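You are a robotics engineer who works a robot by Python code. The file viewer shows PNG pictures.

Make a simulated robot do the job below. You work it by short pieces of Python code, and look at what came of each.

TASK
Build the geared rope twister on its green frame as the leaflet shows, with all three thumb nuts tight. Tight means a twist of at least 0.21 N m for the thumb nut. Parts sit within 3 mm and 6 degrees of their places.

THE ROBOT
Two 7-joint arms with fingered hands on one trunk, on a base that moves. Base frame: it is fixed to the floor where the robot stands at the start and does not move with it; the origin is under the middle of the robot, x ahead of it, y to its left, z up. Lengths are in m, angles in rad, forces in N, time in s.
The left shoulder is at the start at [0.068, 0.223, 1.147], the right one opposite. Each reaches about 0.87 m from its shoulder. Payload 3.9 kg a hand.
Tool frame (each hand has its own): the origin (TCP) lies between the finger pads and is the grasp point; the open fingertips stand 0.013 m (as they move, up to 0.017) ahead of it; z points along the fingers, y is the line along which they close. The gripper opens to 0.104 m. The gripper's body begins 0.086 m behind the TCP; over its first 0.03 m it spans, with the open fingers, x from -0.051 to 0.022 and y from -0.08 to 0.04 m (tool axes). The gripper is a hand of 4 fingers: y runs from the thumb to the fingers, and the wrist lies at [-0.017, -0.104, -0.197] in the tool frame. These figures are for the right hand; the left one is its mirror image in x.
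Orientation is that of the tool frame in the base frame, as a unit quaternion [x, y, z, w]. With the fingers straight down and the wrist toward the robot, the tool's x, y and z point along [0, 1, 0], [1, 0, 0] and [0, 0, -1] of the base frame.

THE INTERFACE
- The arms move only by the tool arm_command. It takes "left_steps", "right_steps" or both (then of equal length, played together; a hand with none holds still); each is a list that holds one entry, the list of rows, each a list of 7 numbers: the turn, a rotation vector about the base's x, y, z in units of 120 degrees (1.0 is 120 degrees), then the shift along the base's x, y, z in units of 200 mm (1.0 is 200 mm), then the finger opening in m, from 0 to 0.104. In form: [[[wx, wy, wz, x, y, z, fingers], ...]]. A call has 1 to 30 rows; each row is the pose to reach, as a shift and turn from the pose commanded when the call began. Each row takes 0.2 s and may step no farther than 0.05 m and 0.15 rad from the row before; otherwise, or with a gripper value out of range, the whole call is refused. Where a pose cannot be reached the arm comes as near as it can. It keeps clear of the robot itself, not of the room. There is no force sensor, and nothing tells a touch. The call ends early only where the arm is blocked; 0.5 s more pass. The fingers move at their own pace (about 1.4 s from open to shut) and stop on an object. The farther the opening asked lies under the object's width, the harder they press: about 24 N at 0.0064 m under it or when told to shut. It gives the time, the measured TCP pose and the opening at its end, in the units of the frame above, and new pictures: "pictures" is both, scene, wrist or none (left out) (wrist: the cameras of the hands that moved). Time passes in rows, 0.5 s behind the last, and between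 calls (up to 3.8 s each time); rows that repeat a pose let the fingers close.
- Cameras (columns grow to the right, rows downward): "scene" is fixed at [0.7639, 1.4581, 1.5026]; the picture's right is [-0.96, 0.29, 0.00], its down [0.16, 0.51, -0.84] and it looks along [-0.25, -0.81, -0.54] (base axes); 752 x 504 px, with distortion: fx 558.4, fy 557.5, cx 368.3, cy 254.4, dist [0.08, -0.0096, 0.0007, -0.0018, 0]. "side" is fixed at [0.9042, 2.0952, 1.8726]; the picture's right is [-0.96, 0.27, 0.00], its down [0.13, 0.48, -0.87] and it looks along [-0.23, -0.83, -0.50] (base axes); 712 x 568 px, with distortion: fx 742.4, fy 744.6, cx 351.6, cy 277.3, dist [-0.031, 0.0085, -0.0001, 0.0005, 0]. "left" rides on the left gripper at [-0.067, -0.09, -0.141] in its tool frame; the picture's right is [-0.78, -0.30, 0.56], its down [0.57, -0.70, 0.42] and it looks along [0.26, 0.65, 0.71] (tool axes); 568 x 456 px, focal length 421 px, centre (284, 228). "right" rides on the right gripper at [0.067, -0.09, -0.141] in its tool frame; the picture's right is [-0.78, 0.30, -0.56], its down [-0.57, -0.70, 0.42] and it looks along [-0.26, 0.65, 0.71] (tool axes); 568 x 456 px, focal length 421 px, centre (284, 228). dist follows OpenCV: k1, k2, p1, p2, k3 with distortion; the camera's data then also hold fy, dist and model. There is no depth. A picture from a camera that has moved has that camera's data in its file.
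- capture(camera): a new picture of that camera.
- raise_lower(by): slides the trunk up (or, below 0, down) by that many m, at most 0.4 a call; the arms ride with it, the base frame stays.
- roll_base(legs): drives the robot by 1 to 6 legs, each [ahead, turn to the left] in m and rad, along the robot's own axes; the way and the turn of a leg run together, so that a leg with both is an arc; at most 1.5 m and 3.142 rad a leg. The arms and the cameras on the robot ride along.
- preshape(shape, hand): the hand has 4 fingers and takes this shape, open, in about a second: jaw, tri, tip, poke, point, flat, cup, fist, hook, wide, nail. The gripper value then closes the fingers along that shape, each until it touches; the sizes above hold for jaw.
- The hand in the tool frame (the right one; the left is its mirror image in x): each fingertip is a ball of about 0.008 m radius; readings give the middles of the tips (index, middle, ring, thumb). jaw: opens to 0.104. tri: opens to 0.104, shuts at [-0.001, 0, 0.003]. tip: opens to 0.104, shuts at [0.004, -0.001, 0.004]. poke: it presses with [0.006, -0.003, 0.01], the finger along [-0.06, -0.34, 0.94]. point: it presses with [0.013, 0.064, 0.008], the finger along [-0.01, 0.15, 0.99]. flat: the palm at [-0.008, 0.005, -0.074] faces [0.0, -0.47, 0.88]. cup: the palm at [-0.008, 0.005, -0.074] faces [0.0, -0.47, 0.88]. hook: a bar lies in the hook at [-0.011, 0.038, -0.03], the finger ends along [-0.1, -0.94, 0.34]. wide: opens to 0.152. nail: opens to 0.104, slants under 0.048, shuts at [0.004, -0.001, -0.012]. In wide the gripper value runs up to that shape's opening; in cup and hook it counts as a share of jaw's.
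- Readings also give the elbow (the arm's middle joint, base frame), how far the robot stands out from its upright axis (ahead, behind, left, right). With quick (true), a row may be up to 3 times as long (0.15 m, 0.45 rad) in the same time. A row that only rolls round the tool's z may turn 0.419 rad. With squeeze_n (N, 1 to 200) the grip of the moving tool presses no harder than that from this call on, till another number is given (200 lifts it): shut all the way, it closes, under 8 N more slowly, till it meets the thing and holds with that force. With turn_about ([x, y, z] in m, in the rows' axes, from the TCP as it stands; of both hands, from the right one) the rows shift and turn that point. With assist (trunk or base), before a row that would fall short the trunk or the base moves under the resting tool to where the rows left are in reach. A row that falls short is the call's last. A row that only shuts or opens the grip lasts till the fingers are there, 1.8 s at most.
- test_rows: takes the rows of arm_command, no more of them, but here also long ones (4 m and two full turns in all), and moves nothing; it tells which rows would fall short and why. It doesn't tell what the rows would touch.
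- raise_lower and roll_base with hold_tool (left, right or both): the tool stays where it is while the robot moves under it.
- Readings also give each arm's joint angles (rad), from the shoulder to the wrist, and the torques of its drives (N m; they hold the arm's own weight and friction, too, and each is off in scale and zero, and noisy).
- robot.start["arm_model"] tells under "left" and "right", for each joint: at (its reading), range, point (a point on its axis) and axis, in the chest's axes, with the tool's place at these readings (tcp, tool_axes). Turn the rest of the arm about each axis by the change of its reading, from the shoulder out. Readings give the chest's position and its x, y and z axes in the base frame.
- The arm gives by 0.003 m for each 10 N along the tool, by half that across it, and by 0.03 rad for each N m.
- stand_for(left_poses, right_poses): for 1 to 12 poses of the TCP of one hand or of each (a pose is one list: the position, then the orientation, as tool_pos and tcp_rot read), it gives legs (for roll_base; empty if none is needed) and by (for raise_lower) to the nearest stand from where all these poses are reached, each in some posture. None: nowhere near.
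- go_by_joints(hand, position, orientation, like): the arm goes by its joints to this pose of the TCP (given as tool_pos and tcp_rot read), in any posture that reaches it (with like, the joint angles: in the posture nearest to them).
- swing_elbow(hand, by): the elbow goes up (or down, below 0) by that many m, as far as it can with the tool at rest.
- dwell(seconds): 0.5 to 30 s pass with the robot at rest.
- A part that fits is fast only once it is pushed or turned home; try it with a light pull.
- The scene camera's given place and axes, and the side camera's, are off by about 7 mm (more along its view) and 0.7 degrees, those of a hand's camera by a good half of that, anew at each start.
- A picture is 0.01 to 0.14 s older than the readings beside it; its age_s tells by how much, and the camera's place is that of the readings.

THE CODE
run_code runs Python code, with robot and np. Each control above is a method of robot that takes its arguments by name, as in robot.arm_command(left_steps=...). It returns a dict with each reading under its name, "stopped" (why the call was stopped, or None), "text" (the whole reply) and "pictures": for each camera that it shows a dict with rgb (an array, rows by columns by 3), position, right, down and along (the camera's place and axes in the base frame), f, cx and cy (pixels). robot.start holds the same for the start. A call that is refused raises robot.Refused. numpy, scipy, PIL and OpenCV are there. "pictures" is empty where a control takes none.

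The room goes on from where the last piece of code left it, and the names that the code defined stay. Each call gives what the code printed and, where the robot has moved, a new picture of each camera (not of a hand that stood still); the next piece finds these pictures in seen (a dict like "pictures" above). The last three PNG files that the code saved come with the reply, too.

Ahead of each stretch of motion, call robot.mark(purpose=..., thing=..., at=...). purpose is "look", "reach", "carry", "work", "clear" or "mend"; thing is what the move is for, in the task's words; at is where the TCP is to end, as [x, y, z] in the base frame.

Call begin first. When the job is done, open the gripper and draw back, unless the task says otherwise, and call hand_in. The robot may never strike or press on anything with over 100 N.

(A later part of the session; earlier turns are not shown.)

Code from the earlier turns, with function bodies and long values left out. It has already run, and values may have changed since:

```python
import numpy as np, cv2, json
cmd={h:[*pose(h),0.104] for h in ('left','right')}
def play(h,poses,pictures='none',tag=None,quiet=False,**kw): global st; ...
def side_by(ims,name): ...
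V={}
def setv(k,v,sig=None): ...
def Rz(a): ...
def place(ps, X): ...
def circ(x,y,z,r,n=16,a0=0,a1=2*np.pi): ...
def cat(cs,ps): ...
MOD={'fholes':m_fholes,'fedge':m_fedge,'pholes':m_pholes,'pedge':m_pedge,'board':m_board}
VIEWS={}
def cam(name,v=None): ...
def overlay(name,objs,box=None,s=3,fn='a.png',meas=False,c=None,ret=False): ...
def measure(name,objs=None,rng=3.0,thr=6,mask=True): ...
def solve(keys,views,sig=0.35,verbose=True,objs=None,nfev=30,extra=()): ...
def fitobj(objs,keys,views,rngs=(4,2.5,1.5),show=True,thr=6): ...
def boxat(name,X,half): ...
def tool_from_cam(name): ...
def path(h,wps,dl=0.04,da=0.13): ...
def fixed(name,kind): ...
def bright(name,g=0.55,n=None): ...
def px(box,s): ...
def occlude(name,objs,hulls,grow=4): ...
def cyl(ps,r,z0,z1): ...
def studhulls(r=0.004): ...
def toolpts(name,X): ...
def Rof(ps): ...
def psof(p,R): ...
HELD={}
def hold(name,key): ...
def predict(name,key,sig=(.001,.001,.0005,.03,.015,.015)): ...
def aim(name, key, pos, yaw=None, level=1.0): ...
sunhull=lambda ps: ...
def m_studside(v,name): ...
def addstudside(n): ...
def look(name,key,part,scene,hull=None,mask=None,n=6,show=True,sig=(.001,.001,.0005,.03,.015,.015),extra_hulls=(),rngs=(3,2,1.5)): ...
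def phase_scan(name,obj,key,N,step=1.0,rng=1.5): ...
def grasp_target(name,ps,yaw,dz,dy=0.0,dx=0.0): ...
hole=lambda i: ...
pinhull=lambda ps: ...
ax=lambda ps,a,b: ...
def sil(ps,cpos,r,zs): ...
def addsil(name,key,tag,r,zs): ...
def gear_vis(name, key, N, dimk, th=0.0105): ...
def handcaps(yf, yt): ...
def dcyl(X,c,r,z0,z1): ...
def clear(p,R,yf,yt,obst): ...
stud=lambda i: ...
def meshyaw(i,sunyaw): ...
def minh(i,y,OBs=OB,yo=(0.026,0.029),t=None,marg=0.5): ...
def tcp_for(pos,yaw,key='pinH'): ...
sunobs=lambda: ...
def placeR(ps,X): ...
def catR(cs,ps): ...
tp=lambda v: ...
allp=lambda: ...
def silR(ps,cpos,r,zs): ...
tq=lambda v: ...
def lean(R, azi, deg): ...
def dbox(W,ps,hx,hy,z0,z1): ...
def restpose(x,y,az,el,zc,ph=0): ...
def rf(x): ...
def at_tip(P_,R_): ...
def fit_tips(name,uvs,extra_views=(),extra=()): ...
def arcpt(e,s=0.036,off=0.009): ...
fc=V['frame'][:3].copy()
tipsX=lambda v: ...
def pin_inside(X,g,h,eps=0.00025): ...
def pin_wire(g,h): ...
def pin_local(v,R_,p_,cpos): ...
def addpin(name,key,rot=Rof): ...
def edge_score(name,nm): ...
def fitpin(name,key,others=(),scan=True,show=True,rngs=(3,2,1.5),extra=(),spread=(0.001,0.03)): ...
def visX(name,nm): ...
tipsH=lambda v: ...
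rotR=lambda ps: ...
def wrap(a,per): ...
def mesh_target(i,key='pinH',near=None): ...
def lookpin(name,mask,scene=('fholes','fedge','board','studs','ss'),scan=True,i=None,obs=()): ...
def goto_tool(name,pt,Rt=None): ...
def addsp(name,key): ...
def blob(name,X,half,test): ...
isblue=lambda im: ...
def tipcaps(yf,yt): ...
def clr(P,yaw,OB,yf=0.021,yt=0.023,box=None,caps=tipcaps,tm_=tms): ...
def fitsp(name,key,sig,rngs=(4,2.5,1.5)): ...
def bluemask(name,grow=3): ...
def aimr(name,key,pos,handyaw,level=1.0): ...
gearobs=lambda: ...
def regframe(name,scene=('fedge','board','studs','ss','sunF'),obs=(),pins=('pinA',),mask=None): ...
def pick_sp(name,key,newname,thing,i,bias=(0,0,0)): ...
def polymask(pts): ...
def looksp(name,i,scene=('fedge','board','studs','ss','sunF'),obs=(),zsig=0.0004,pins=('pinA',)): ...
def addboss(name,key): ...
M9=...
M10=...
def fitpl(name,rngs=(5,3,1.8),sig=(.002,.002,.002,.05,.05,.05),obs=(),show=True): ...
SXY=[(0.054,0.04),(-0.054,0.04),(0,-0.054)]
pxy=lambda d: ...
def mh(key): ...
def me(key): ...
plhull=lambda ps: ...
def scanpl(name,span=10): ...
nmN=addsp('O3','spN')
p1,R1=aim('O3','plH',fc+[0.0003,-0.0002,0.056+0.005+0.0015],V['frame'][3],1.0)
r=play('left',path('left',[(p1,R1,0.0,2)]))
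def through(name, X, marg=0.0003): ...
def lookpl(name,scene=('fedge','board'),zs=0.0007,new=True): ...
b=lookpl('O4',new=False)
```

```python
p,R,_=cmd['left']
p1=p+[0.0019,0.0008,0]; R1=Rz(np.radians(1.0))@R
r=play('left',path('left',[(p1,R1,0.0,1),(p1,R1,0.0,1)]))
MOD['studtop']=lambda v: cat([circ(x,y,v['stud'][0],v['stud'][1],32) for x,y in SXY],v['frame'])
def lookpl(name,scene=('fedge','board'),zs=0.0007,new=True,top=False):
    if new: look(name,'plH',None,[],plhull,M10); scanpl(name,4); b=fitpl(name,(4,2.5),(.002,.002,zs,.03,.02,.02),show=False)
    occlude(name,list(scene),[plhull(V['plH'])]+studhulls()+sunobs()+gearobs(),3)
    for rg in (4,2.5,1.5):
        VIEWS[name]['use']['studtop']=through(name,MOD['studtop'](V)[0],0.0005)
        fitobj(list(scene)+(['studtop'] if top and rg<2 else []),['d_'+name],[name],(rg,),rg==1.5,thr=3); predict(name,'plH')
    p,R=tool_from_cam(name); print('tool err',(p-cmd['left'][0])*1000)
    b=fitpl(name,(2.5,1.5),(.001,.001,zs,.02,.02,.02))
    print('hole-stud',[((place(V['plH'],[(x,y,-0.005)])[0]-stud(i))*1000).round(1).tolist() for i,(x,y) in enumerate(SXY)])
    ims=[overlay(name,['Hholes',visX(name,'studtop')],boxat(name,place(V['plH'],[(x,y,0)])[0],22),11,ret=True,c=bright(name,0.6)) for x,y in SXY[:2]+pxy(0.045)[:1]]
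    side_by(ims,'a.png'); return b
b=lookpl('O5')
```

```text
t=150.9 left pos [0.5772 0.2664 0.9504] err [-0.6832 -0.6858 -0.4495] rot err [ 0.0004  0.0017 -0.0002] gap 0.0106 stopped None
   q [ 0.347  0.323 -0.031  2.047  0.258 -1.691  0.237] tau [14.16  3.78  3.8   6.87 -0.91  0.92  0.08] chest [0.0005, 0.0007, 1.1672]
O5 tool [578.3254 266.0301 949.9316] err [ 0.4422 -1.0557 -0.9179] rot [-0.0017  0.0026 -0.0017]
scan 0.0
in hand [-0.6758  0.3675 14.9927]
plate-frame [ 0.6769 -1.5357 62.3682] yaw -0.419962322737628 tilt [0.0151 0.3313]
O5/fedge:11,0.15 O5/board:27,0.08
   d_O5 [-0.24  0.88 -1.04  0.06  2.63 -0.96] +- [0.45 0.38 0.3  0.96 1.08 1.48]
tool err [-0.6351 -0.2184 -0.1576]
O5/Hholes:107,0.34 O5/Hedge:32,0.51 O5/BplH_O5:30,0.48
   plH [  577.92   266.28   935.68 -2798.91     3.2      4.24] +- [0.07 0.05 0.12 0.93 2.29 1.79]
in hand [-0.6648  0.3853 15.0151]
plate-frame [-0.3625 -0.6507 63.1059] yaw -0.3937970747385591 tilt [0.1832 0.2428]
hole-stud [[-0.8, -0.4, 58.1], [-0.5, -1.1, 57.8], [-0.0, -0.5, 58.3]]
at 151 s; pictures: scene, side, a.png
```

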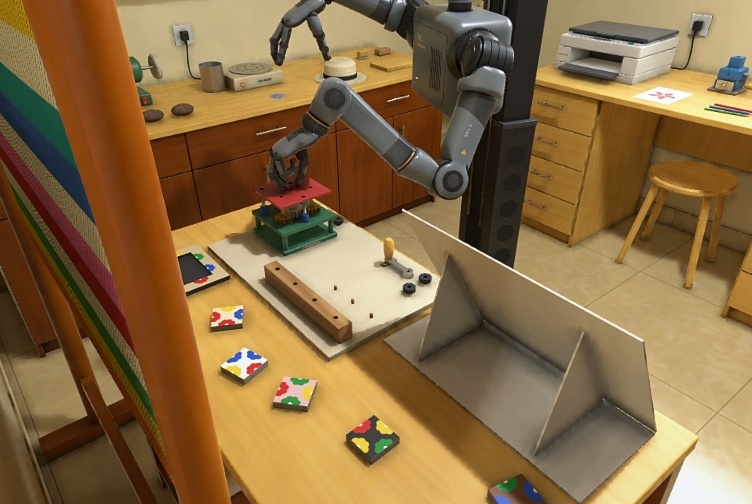

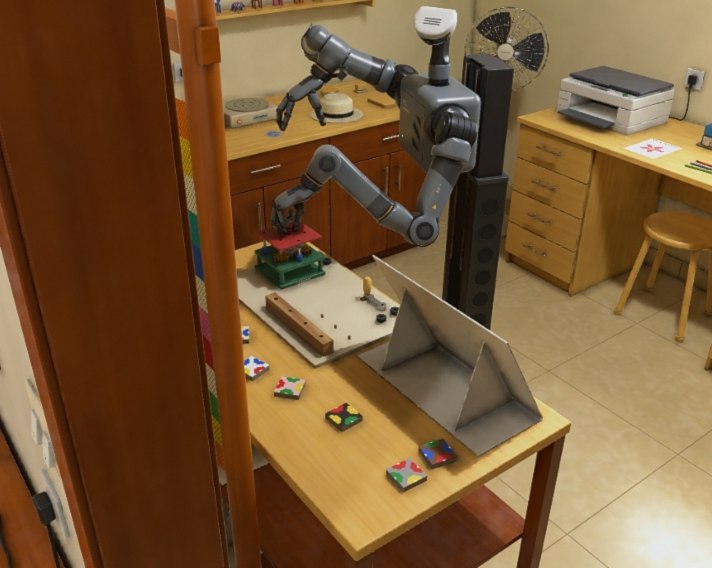

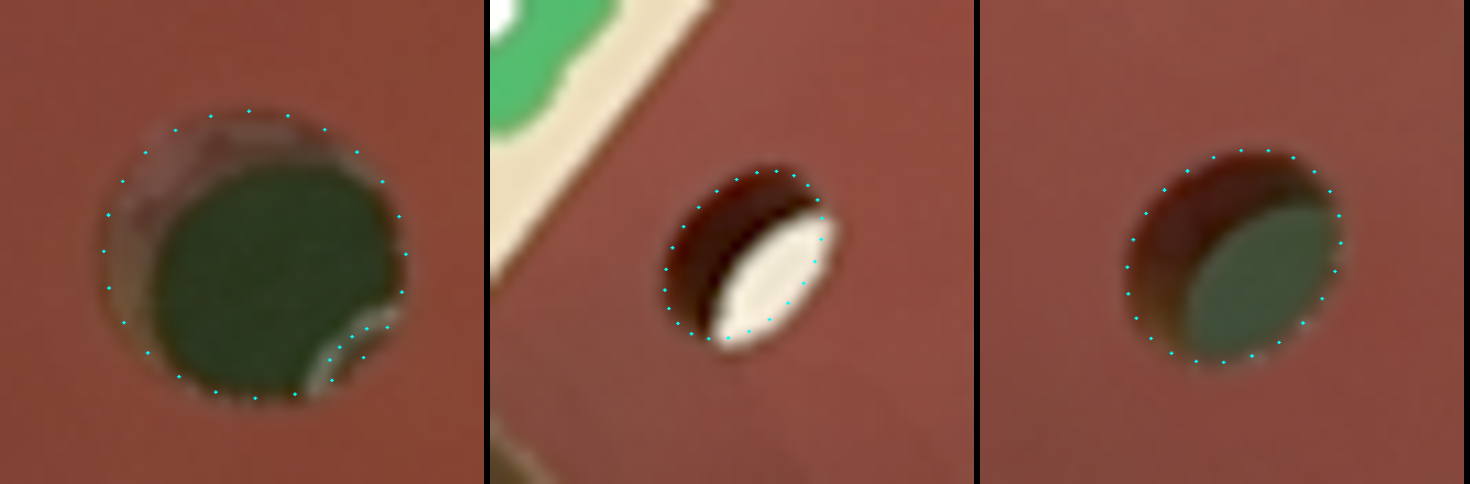

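```python
p,R,_=cmd['left']
R1=Rz(np.radians(0.3))@R; p1=p+[0.0004,0.0007,0]
r=play('left',path('left',[(p1+[0,0,-0.004],R1,0.0,1),(p1+[0,0,-0.009],R1,0.0,1),(p1+[0,0,-0.0155],R1,0.0,1)])); print(r['left_fingertips'])
b=lookpl('O6',zs=0.002)
overlay('O6',['Hholes','Hedge',b,visX('O6','fedge'),visX('O6','board')],(190,110,568,456),3.2,'b.png',c=bright('O6',0.6))
```

```text
t=152.0 left pos [0.5783 0.2667 0.9346] err [ 0.0168 -1.0858 -0.7495] rot err [-0.004  -0.0054  0.0029] gap 0.0106 stopped None
   q [ 0.311  0.314 -0.042  2.042  0.239 -1.644  0.241] tau [14.04  2.84  3.97  7.29 -0.88  0.98  0.04] chest [0.0004, 0.0007, 1.1672]
[[-0.0087, 0.0143, 0.0052], [0.0109, 0.0116, 0.0042], [0.0297, -0.0037, -0.0641], [-0.0017, -0.0155, 0.0021]]
O6 tool [578.4458 266.7969 935.9983] err [ 0.1626 -0.9889  0.6488] rot [-0.0032 -0.0045  0.0012]
scan 0.0
in hand [-0.6526  0.4053 15.0253]
plate-frame [ 0.9464 -0.7624 48.4091] yaw -0.0068846094776522015 tilt [-0.0384 -0.1955]
O6/fedge:17,0.18 O6/board:29,0.11
   d_O6 [ 0.25  0.93 -1.01  1.75  1.06 -0.08] +- [0.43 0.34 0.3  0.94 1.07 1.44]
tool err [-1.4199 -0.5833  0.8179]
O6/Hholes:107,0.27 O6/Hedge:34,0.42 O6/BplH_O6:29,0.46
   plH [  577.66   266.6    921.14 -2790.65     0.9     -2.69] +- [0.07 0.05 0.11 0.87 2.3  1.76]
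in hand [-0.6466  0.4239 15.0455]
plate-frame [-0.6272 -0.3305 48.5572] yaw 0.07950375627111082 tilt [ 0.0514 -0.1542]
hole-stud [[-0.5, -0.4, 43.4], [-0.6, -0.2, 43.7], [-0.7, -0.4, 43.6]]
at 152 s; pictures: scene, left, side, a.png, b.png
```

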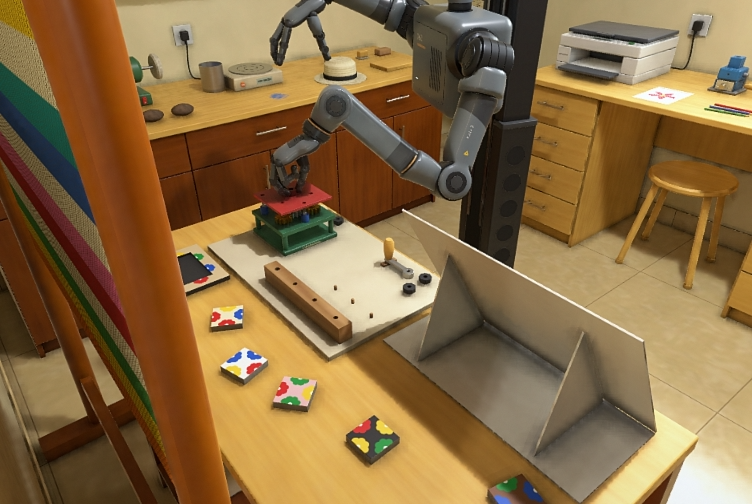

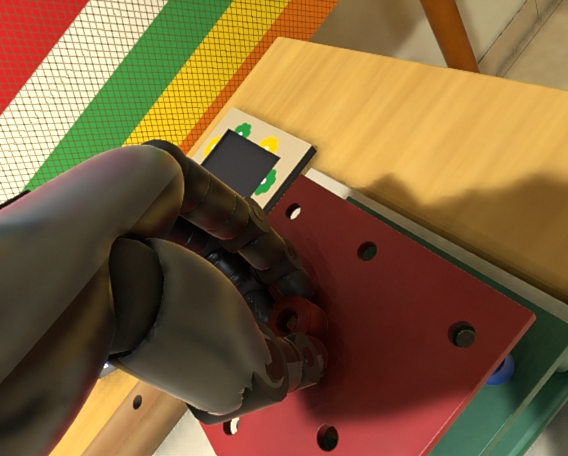

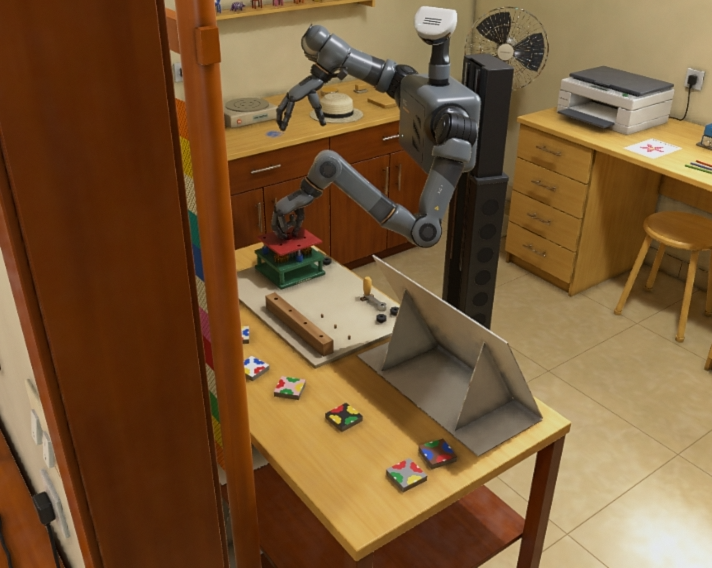

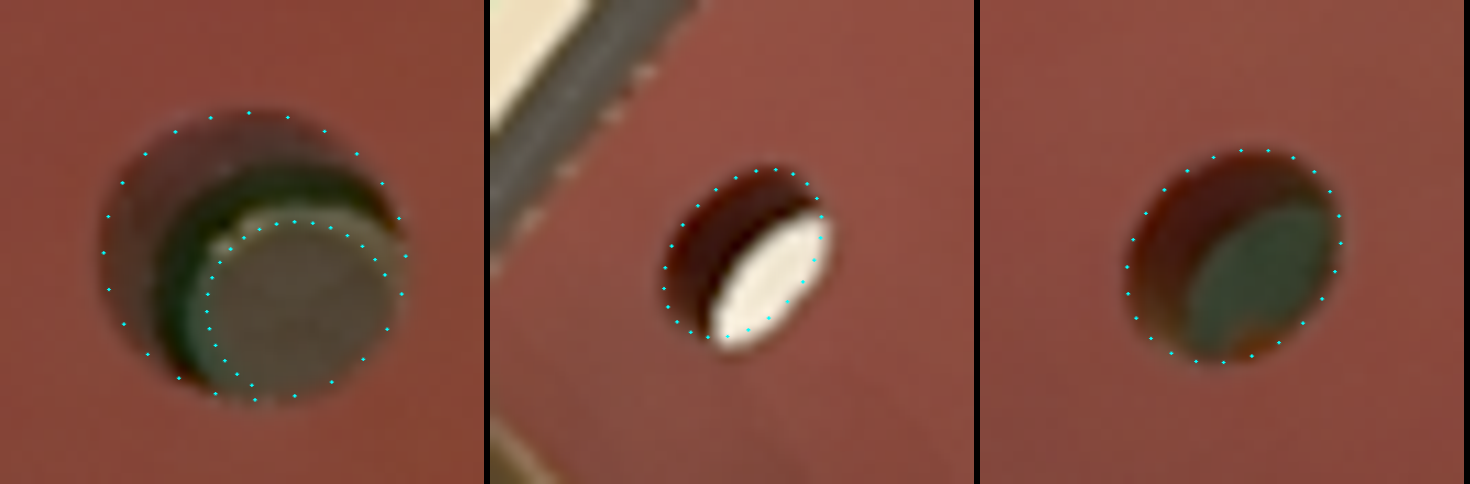

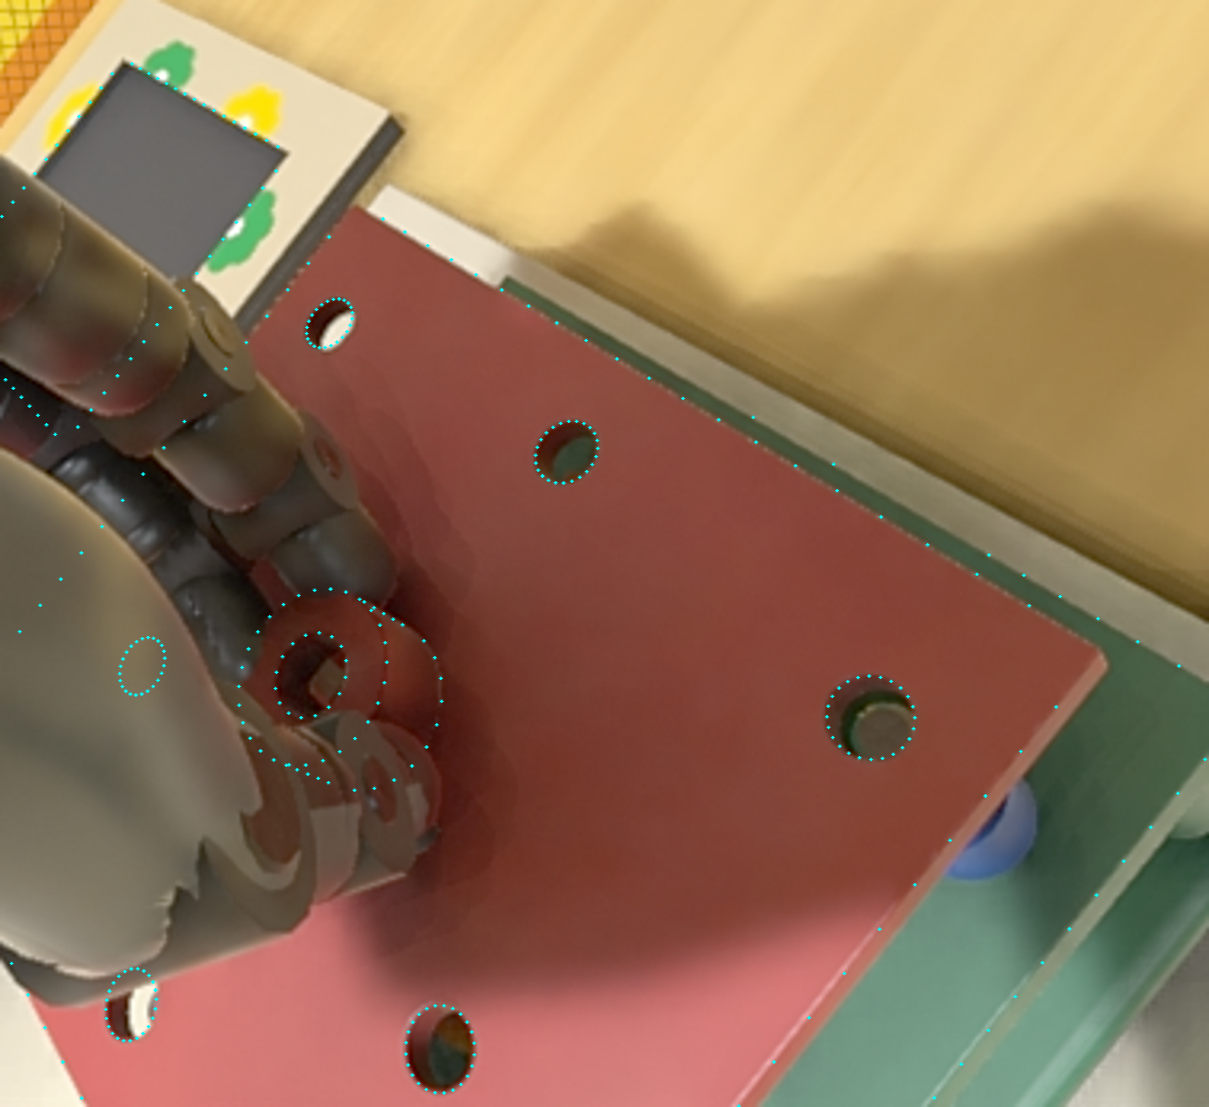

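```python
p,R,_=cmd['left']
p1=p+[0.0004,0.0003,0]
r=play('left',path('left',[(p1+[0,0,-0.004],R,0.0,1),(p1+[0,0,-0.009],R,0.0,1)]))
b=lookpl('O7',zs=0.002)
if abs(HELD['plH'][0][2]-0.015)<0.0008 and np.abs(V['plH'][4:]).max()<0.015:
    p2,R2=aim('O7','plH',fc+[0,0,0.0315],V['frame'][3],0.5); p2[:2]=0.5*(p2[:2]+p1[:2])
    r=play('left',path('left',[(p2,R2,0.0,2)]))
    b=lookpl('O8',zs=0.002); last='O8'
else: last='O7'
overlay(last,['Hholes','Hedge',b,visX(last,'fedge'),visX(last,'board')],(190,110,568,456),3.2,'b.png',c=bright(last,0.6))
```

```text
t=152.8 left pos [0.5797 0.2673 0.9265] err [ 1.0168 -0.7858  0.1505] rot err [-0.004  -0.0054  0.0029] gap 0.0106 stopped None
   q [ 0.295  0.311 -0.047  2.033  0.234 -1.62   0.237] tau [13.46  3.04  4.03  7.54 -0.87  0.96  0.03] chest [0.0005, 0.0007, 1.1672]
O7 tool [578.5275 267.476  926.4243] err [-0.1557 -0.6098  0.0748] rot [-0.0027 -0.0044  0.0013]
scan 0.0
in hand [-0.6903  0.3196 15.1088]
plate-frame [ 0.9427 -0.1117 38.7488] yaw 0.1247900607889254 tilt [-0.1754  0.1642]
O7/fedge:33,0.26 O7/board:29,0.11
   d_O7 [ 0.2   0.06 -0.71  0.5   1.74  0.59] +- [0.43 0.32 0.3  0.94 1.08 1.44]
tool err [-0.7225 -0.6412  0.5702]
O7/Hholes:108,0.43 O7/Hedge:33,0.34 O7/BplH_O7:29,0.40
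   plH [  578.69   266.8    911.86 -2788.23    -0.76     0.6 ] +- [0.07 0.05 0.11 0.97 2.48 1.91]
in hand [-0.6977  0.3333 15.0685]
plate-frame [ 0.4013 -0.1356 39.285 ] yaw 0.21799103691286292 tilt [-0.0434  0.0343]
hole-stud [[0.6, -0.3, 34.3], [0.5, 0.1, 34.3], [0.2, -0.2, 34.3]]
t=153.7 left pos [0.5772 0.2672 0.9187] err [-1.2816 -0.9521  0.1355] rot err [ 0.0055 -0.0094  0.0012] gap 0.0105 stopped None
   q [ 0.281  0.312 -0.054  2.026  0.227 -1.597  0.23 ] tau [13.39  3.49  4.16  6.88 -1.08  1.15 -0.03] chest [0.0002, 0.0005, 1.1672]
O8 tool [578.9176 267.0557 918.9434] err [ 0.436  -1.0964  0.3789] rot [ 0.0052 -0.0058 -0.0017]
scan 0.0
in hand [-0.517   0.422  15.2709]
plate-frame [ 1.4654 -0.2395 31.1071] yaw -0.44902779323999875 tilt [ 0.0856 -0.2191]
O8/fedge:34,0.23 O8/board:29,0.10
   d_O8 [ 0.22  0.65 -0.85  2.24  1.76  0.4 ] +- [0.42 0.31 0.31 0.94 1.08 1.45]
tool err [-0.8814 -0.6578  0.6156]
O8/Hholes:99,0.40 O8/Hedge:33,0.25 O8/BplH_O8:26,0.37
   plH [  578.39   267.15   903.96 -2797.58     2.42    -3.52] +- [0.07 0.05 0.12 1.08 2.45 1.86]
in hand [-0.5212  0.3912 15.2323]
plate-frame [ 0.1084  0.2211 31.3804] yaw -0.317611067425723 tilt [ 0.1387 -0.2019]
hole-stud [[-0.2, 0.4, 26.1], [0.0, -0.1, 26.6], [0.4, 0.3, 26.4]]
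at 154 s; pictures: scene, left, side, a.png, b.png
```

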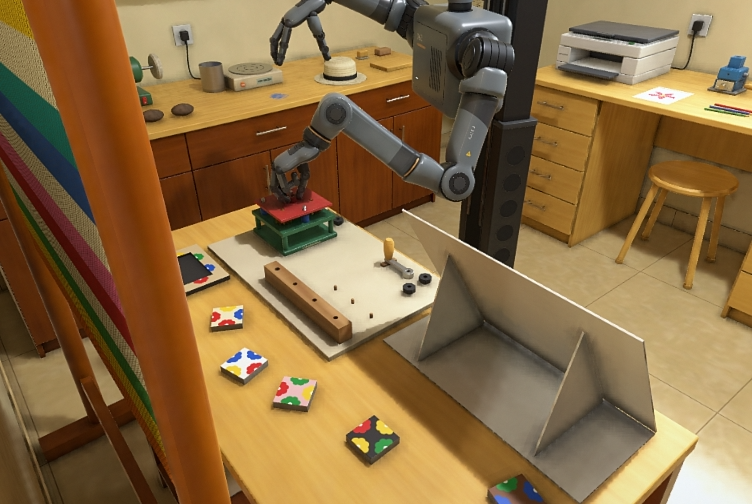

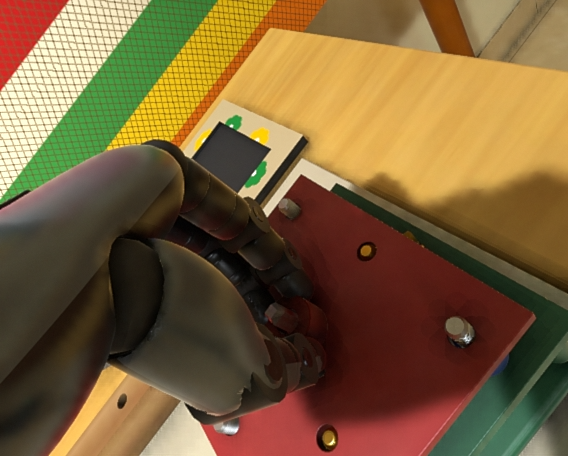

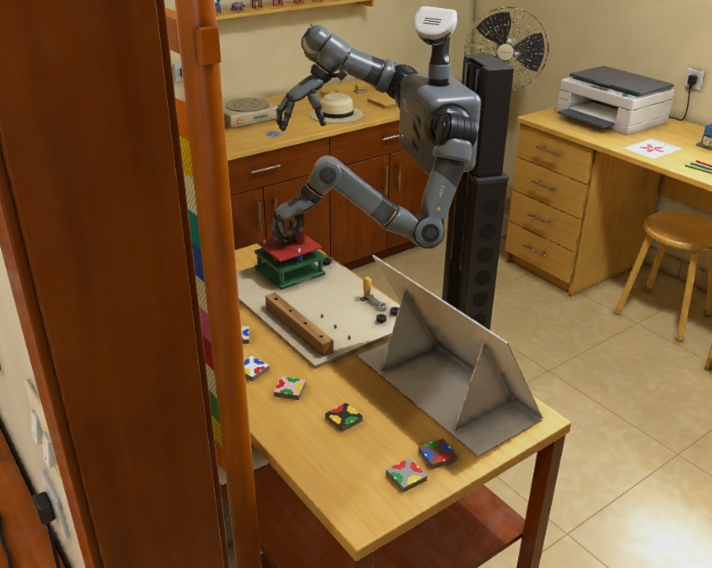

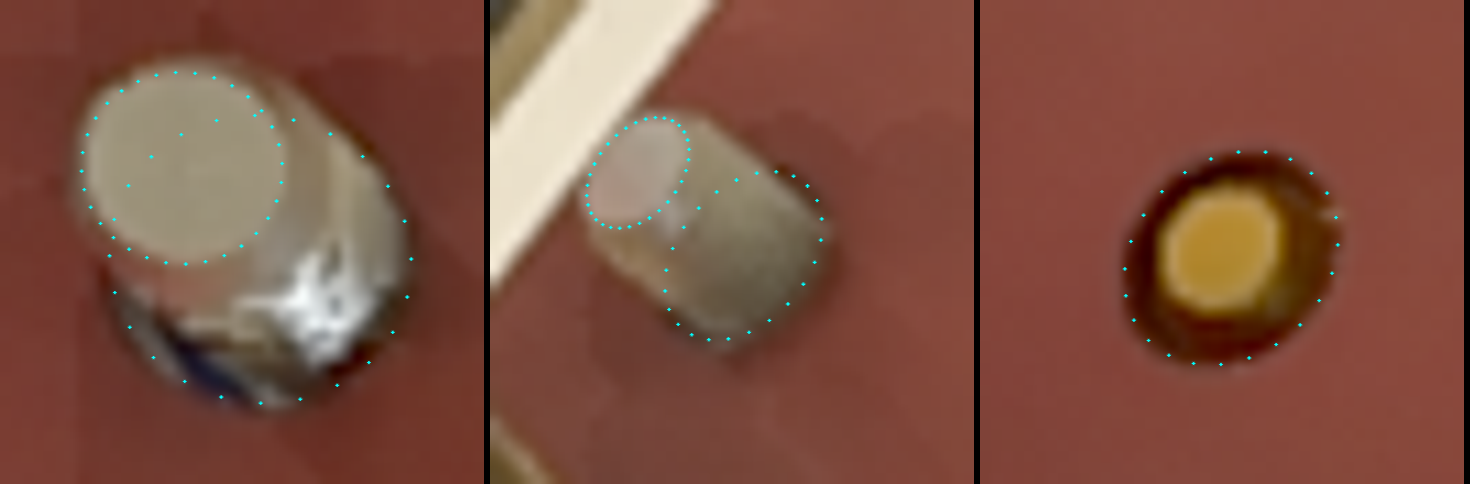

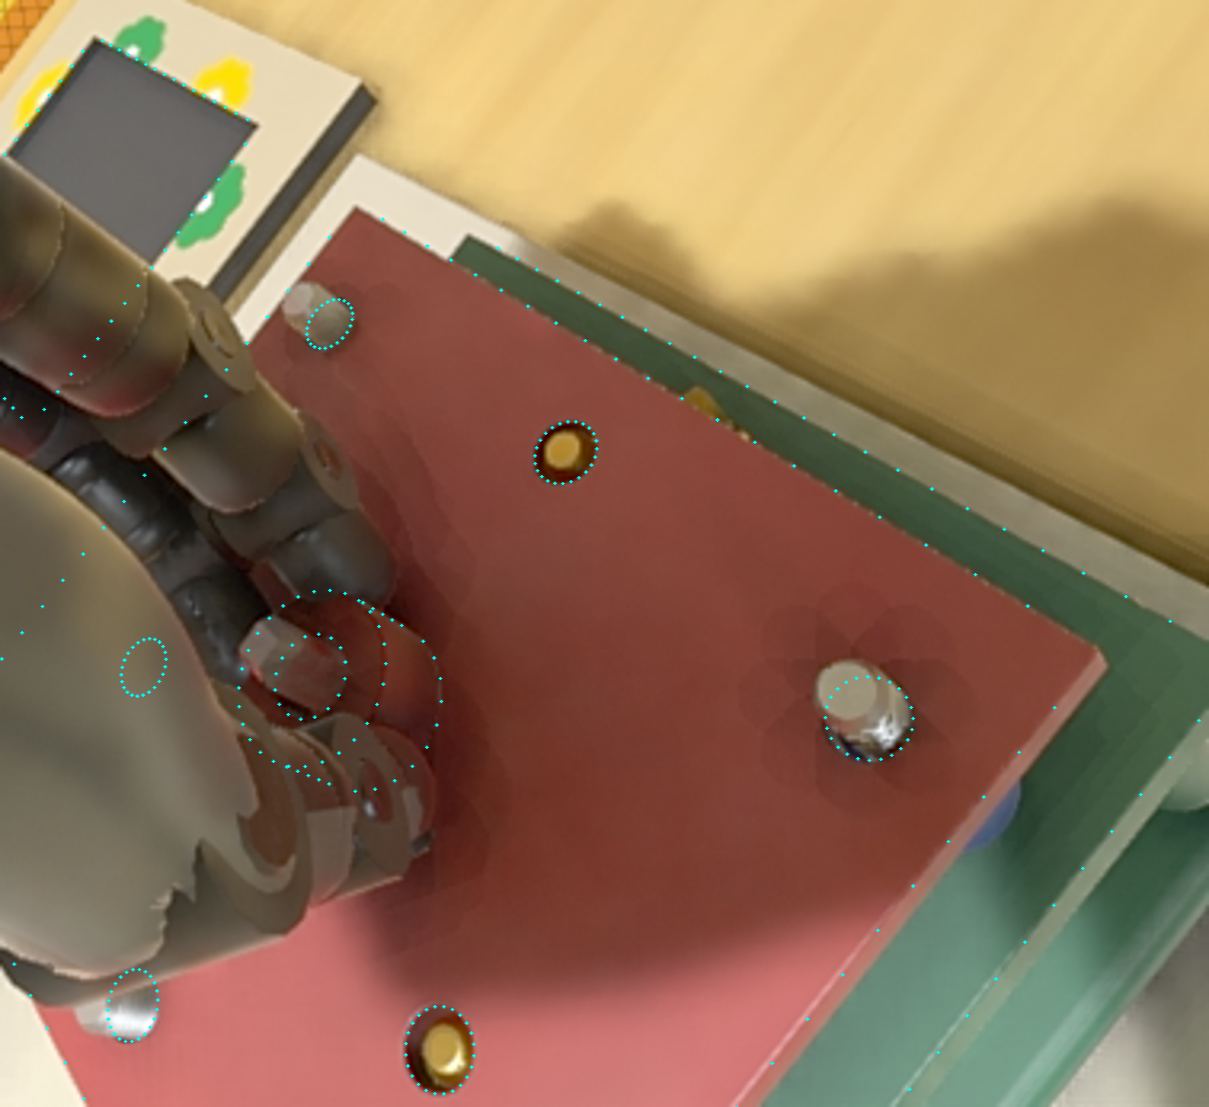

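```python
p,R,_=cmd['left']
r=play('left',path('left',[(p+[0,0,-0.005],R,0.0,1),(p+[0,0,-0.009],R,0.0,1)]))
b=lookpl('O9',zs=0.002)
overlay('O9',['Hholes','Hedge',b,visX('O9','fedge'),visX('O9','board')],(190,110,568,456),3.2,'b.png',c=bright('O9',0.6))
fixed('S21','S'); fixed('D17','D')
side_by([overlay(n,[],boxat(n,fc+[0,0,0.01],48),8,ret=True,c=bright(n,0.8)) for n in ['S21','D17']],'c.png')
```

```text
t=154.4 left pos [0.5781 0.268  0.9147] err [-0.3816 -0.1521  5.1355] rot err [ 0.0069 -0.0108  0.0012] gap 0.0105 stopped None
   q [ 0.271  0.311 -0.059  2.023  0.222 -1.581  0.229] tau [ 9.52  2.57  3.08  4.72 -0.49 -0.08 -0.15] chest [-0.0005, 0.0005, 1.1673]
O9 tool [578.4914 267.803  914.9307] err [ 0.0098 -0.3491  5.3661] rot [ 0.0076 -0.0092 -0.0004]
scan -0.5
in hand [-0.2045  0.4819 15.3355]
plate-frame [ 1.1601  0.857  27.0379] yaw -0.26036278984499633 tilt [2.8718 0.9187]
O9/fedge:35,0.20 O9/board:29,0.14
   d_O9 [ 0.72 -0.06 -1.03  0.9   0.68  1.2 ] +- [0.42 0.3  0.31 0.93 1.08 1.44]
tool err [-0.9623 -1.0566  5.686 ]
O9/Hholes:94,0.52 O9/Hedge:33,0.28 O9/BplH_O9:28,0.37
   plH [  578.45   267.09   900.01 -2793.79    53.43    16.83] +- [0.08 0.05 0.13 1.14 2.79 2.08]
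in hand [-0.1971  0.4569 15.2582]
plate-frame [ 0.1612  0.1566 27.4344] yaw -0.10083108591342017 tilt [3.0612 0.9641]
hole-stud [[-0.0, 0.6, 20.1], [0.0, 0.4, 20.3], [0.2, 0.4, 25.5]]
at 154 s; pictures: scene, left, side, a.png, b.png, c.png
```

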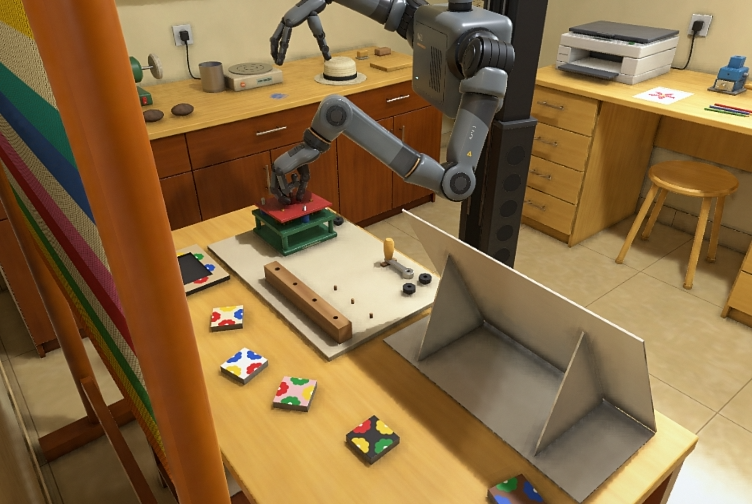

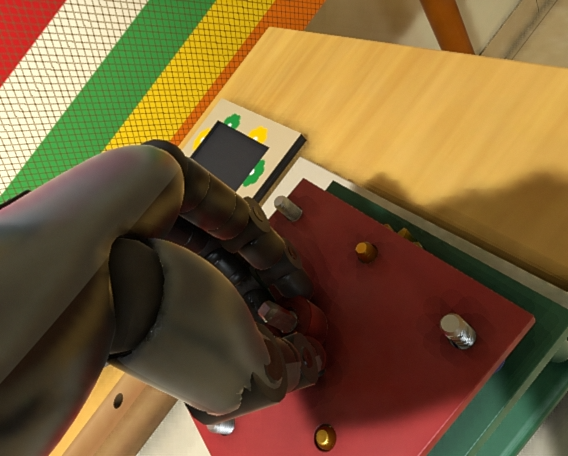

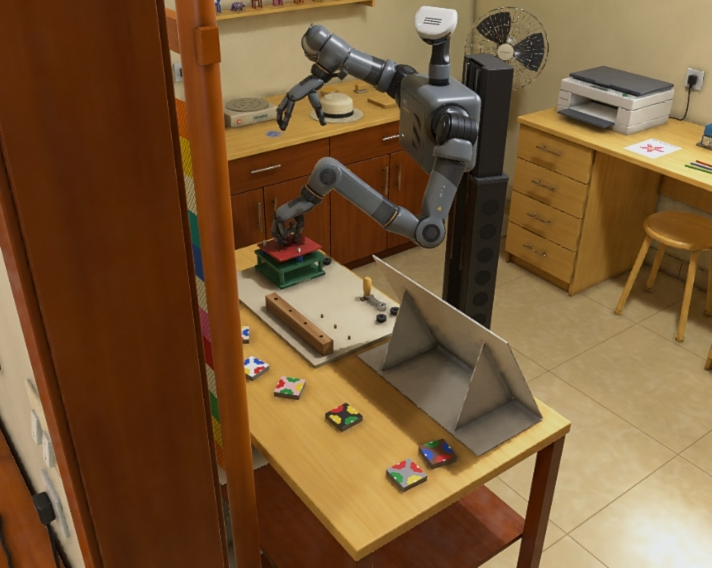

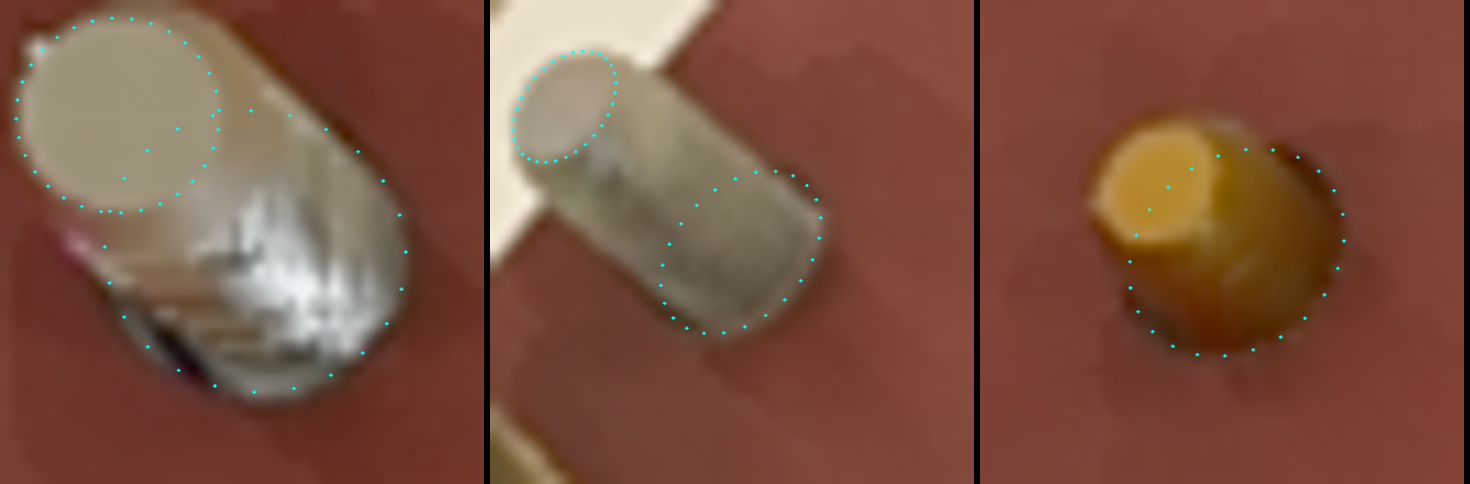

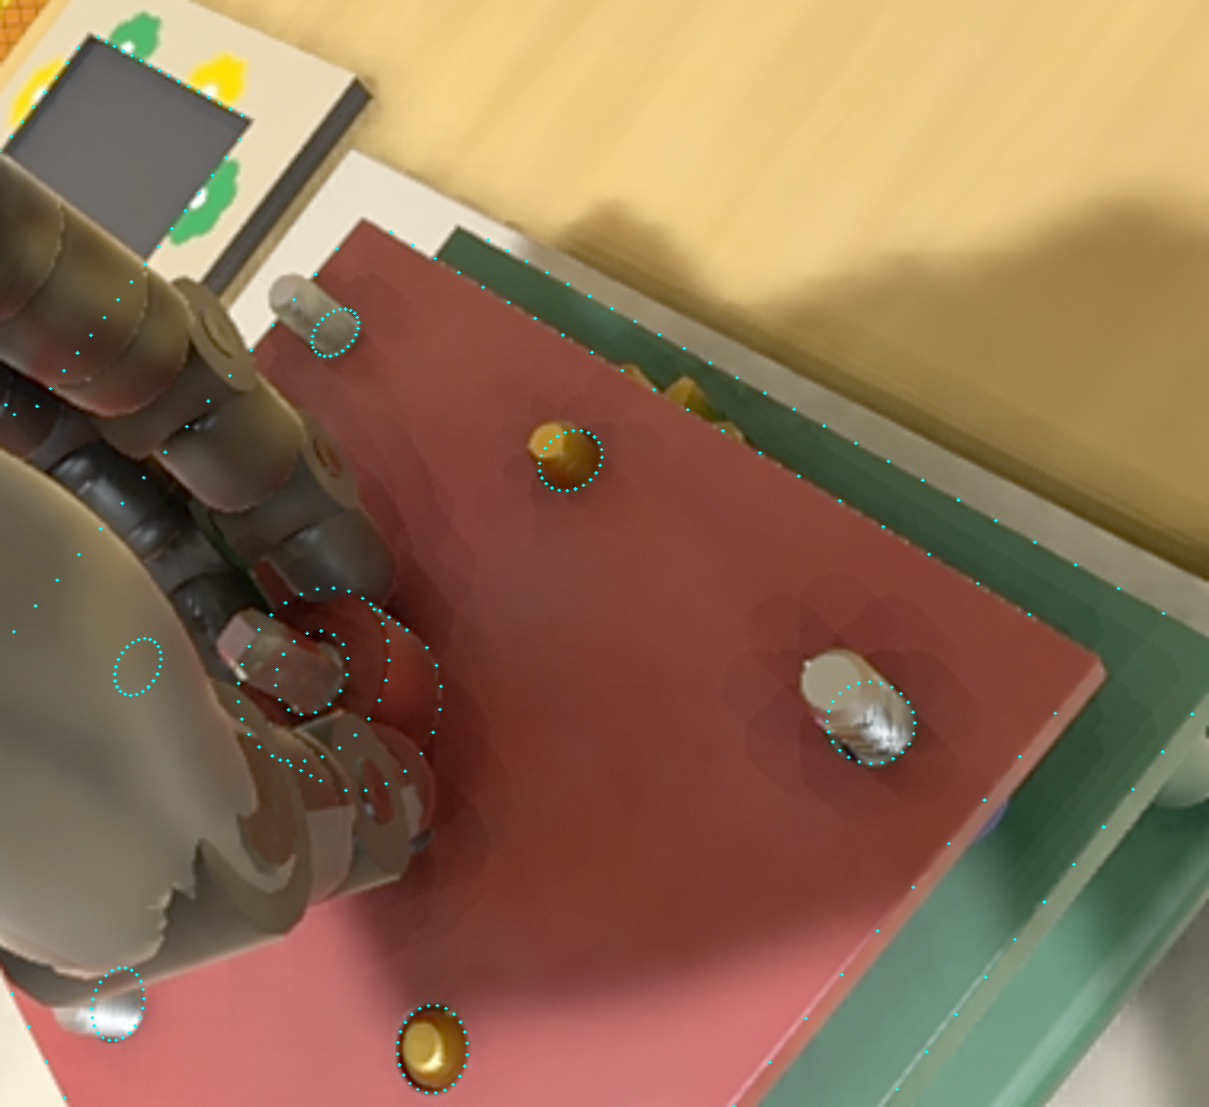

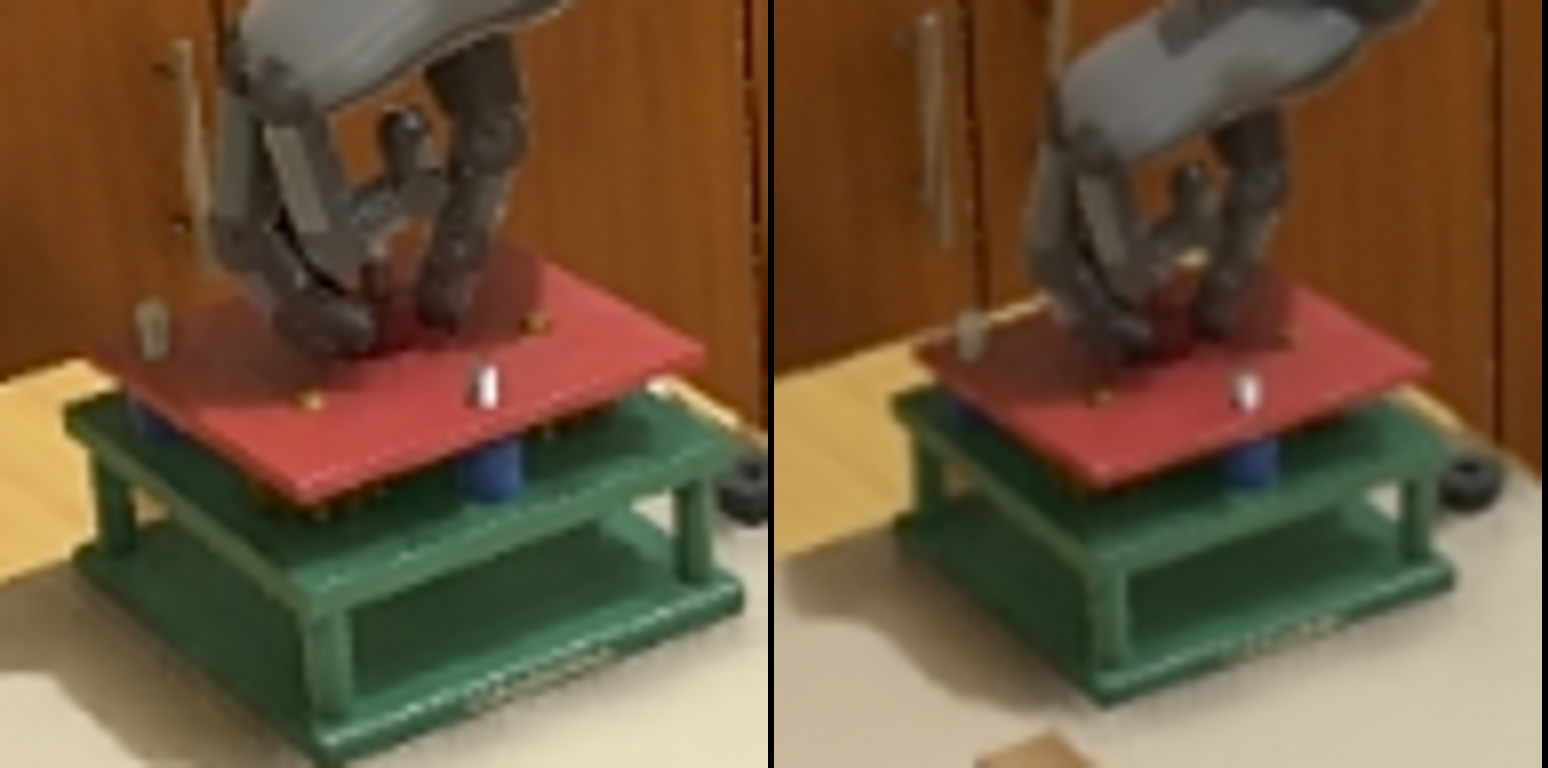

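```python
MOD['studring']=lambda v: cat([circ(*SXY[2],z,0.0039,24) for z in (0.0255,)],v['frame'])
ims=[overlay(n,[],boxat(n,stud(2)+[0,0,0.033],24),14,ret=True,c=bright(n,1.0)) for n in ('O8','O9')]
side_by(ims,'a.png')
regframe('N9',('fedge','studs','ss'),pins=(),mask=M9)
setv('spL',np.r_[stud(2),0],[.001,.001,.003,1e-5]); VIEWS['N9']['mask']=M9
for rg in (4,2,1.5):
    nm=addsp('N9','spL'); occlude('N9',[nm],[cyl(np.r_[stud(2),0],0.004,0.018,0.04)],2); measure('N9',[nm],rng=rg,thr=3); solve(['spL'],['N9'],objs=[nm],verbose=rg==1.5)
print((V['spL'][:3]-stud(2))*1000)
overlay('N9',[nm,'studring','studtop'],(350,0,460,135),8,'b.png',c=bright('N9',1.2))
```

```text
N9/fedge:29,0.18 N9/studs:12,0.32 N9/ss_N9:10,0.72
   d_N9 [ 0.59 -0.05  0.16  0.5  -1.41 -0.61] +- [0.2  0.25 0.32 1.15 1.45 1.38]
tool err [-52.8512 137.9454 -67.8512]
N9/KspL_N9:43,0.32
   spL [559.07 318.13 873.96  -0.  ] +- [0.36 0.05 0.35 0.01]
[-0.7233  0.4601  1.3791]
at 154 s; pictures: a.png, b.png
```

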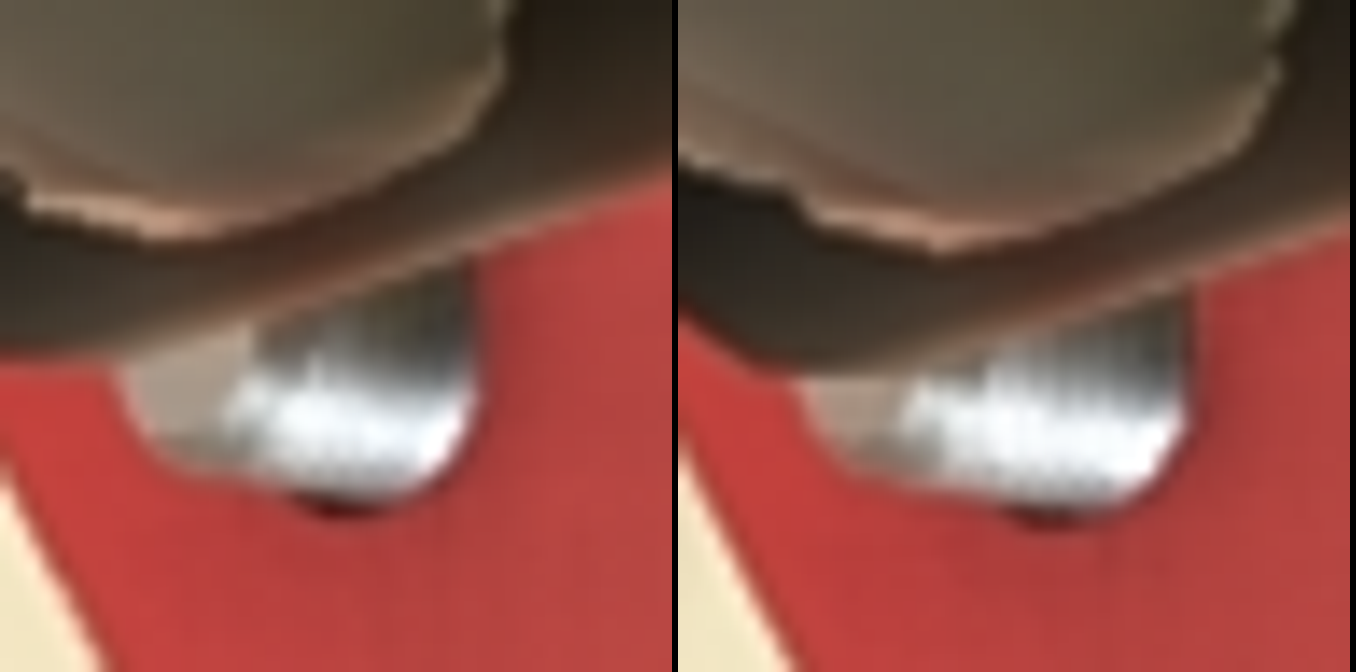

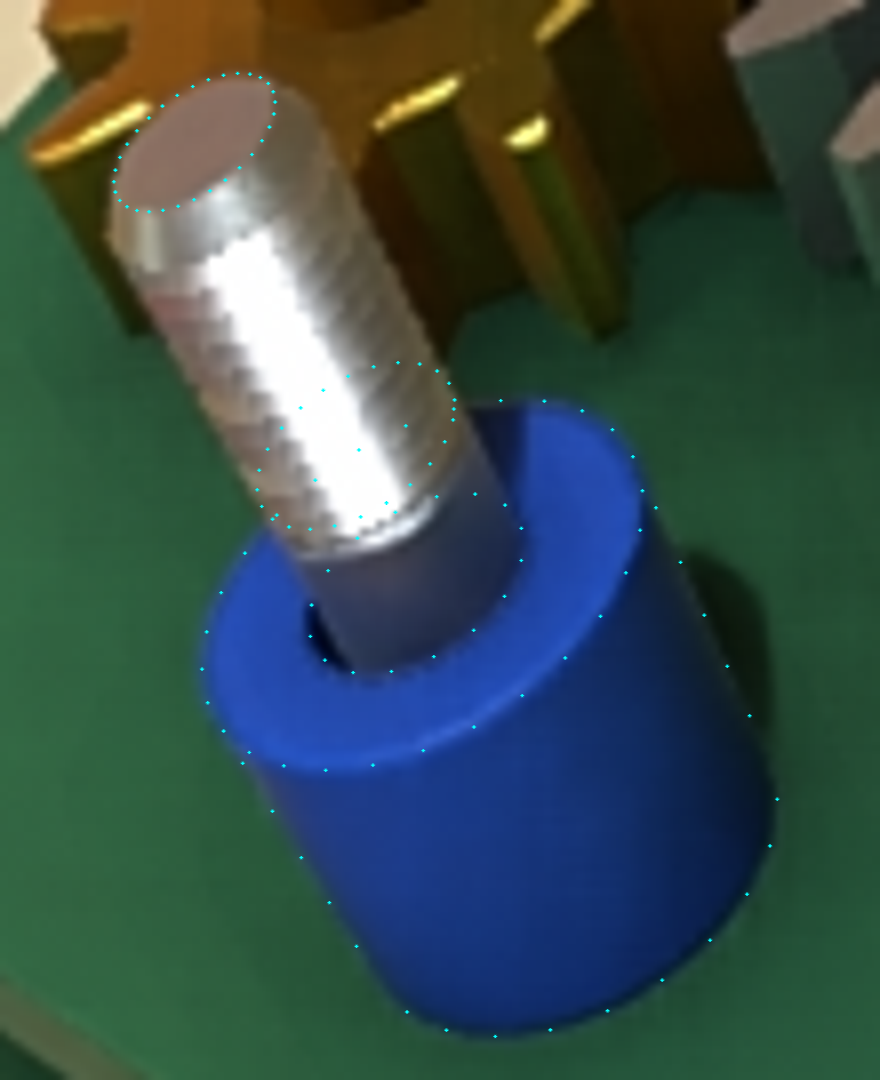

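```python
p,R,_=cmd['left']
robot.mark(purpose='work',thing='red plate',at=[float(x) for x in p])
d=np.array([0.0004,-0.0012,0]); R1=lean(R,110,1.0)
r=play('left',path('left',[(p+[0,0,0.0045],R1,0.0,1),(p+d+[0,0,0.0045],R1,0.0,1),(p+d*0.6+[0,0,0.0015],R1,0.0,1)]))
def scanpl(name,span=10):
    v0=V['plH'].copy(); best=[]
    VIEWS[name]['mask']=M10; VIEWS[name].setdefault('use',{})['Hedge']=np.ones(len(MOD['Hedge'](V)[0]),bool); VIEWS[name]['use']['Hholes']=np.ones(len(MOD['Hholes'](V)[0]),bool)
    for f in (1,0.5,0):
      for a in np.arange(-span,span+.1,0.5):
        V['plH']=v0.copy(); V['plH'][3]+=np.radians(a); V['plH'][4:]*=f; best.append((edge_score(name,'Hholes')+edge_score(name,'Hedge'),a,f))
    _,a,f=max(best); V['plH']=v0.copy(); V['plH'][3]+=np.radians(a); V['plH'][4:]*=f; print('scan',a,f)
b=lookpl('P1',zs=0.002)
overlay('P1',['Hholes','Hedge',b,visX('P1','fedge'),visX('P1','board')],(190,110,568,456),3.2,'b.png',c=bright('P1',0.6))
```

```text
t=155.2 left pos [0.5782 0.2677 0.9147] err [-0.5216  0.2679  3.6355] rot err [ 0.0049 -0.0032  0.0039] gap 0.0105 stopped None
   q [ 0.271  0.305 -0.049  2.023  0.232 -1.578  0.23 ] tau [10.97  2.95  3.01  5.2  -0.35  0.42 -0.07] chest [-0.0006, 0.0007, 1.1672]
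P1 tool [579.0761 267.1053 914.7843] err [ 0.3546 -0.3268  3.7197] rot [ 0.0052 -0.0054  0.0014]
scan -1.0 1
in hand [ 0.0223  0.2876 15.3296]
plate-frame [ 1.5885  0.1038 26.895 ] yaw -0.41504336193825964 tilt [3.025  0.9959]
P1/fedge:33,0.24 P1/board:29,0.18
   d_P1 [-0.18 -0.43  1.01  2.1   0.24  0.39] +- [0.42 0.3  0.31 0.95 1.09 1.46]
tool err [1.0814 0.0308 3.2225]
P1/Hholes:94,0.43 P1/Hedge:34,0.26 P1/BplH_P1:27,0.42
   plH [  580.58   267.4    898.98 -2798.35    52.78    18.82] +- [0.08 0.05 0.12 0.99 2.67 1.8 ]
in hand [ 0.0261  0.2887 15.3248]
plate-frame [ 2.2952  0.4742 26.4014] yaw -0.3619685098677732 tilt [3.0243 1.0781]
hole-stud [[1.8, 1.0, 19.2], [2.1, 0.4, 19.2], [2.6, 0.8, 24.4]]
at 155 s; pictures: scene, side, a.png, b.png
```

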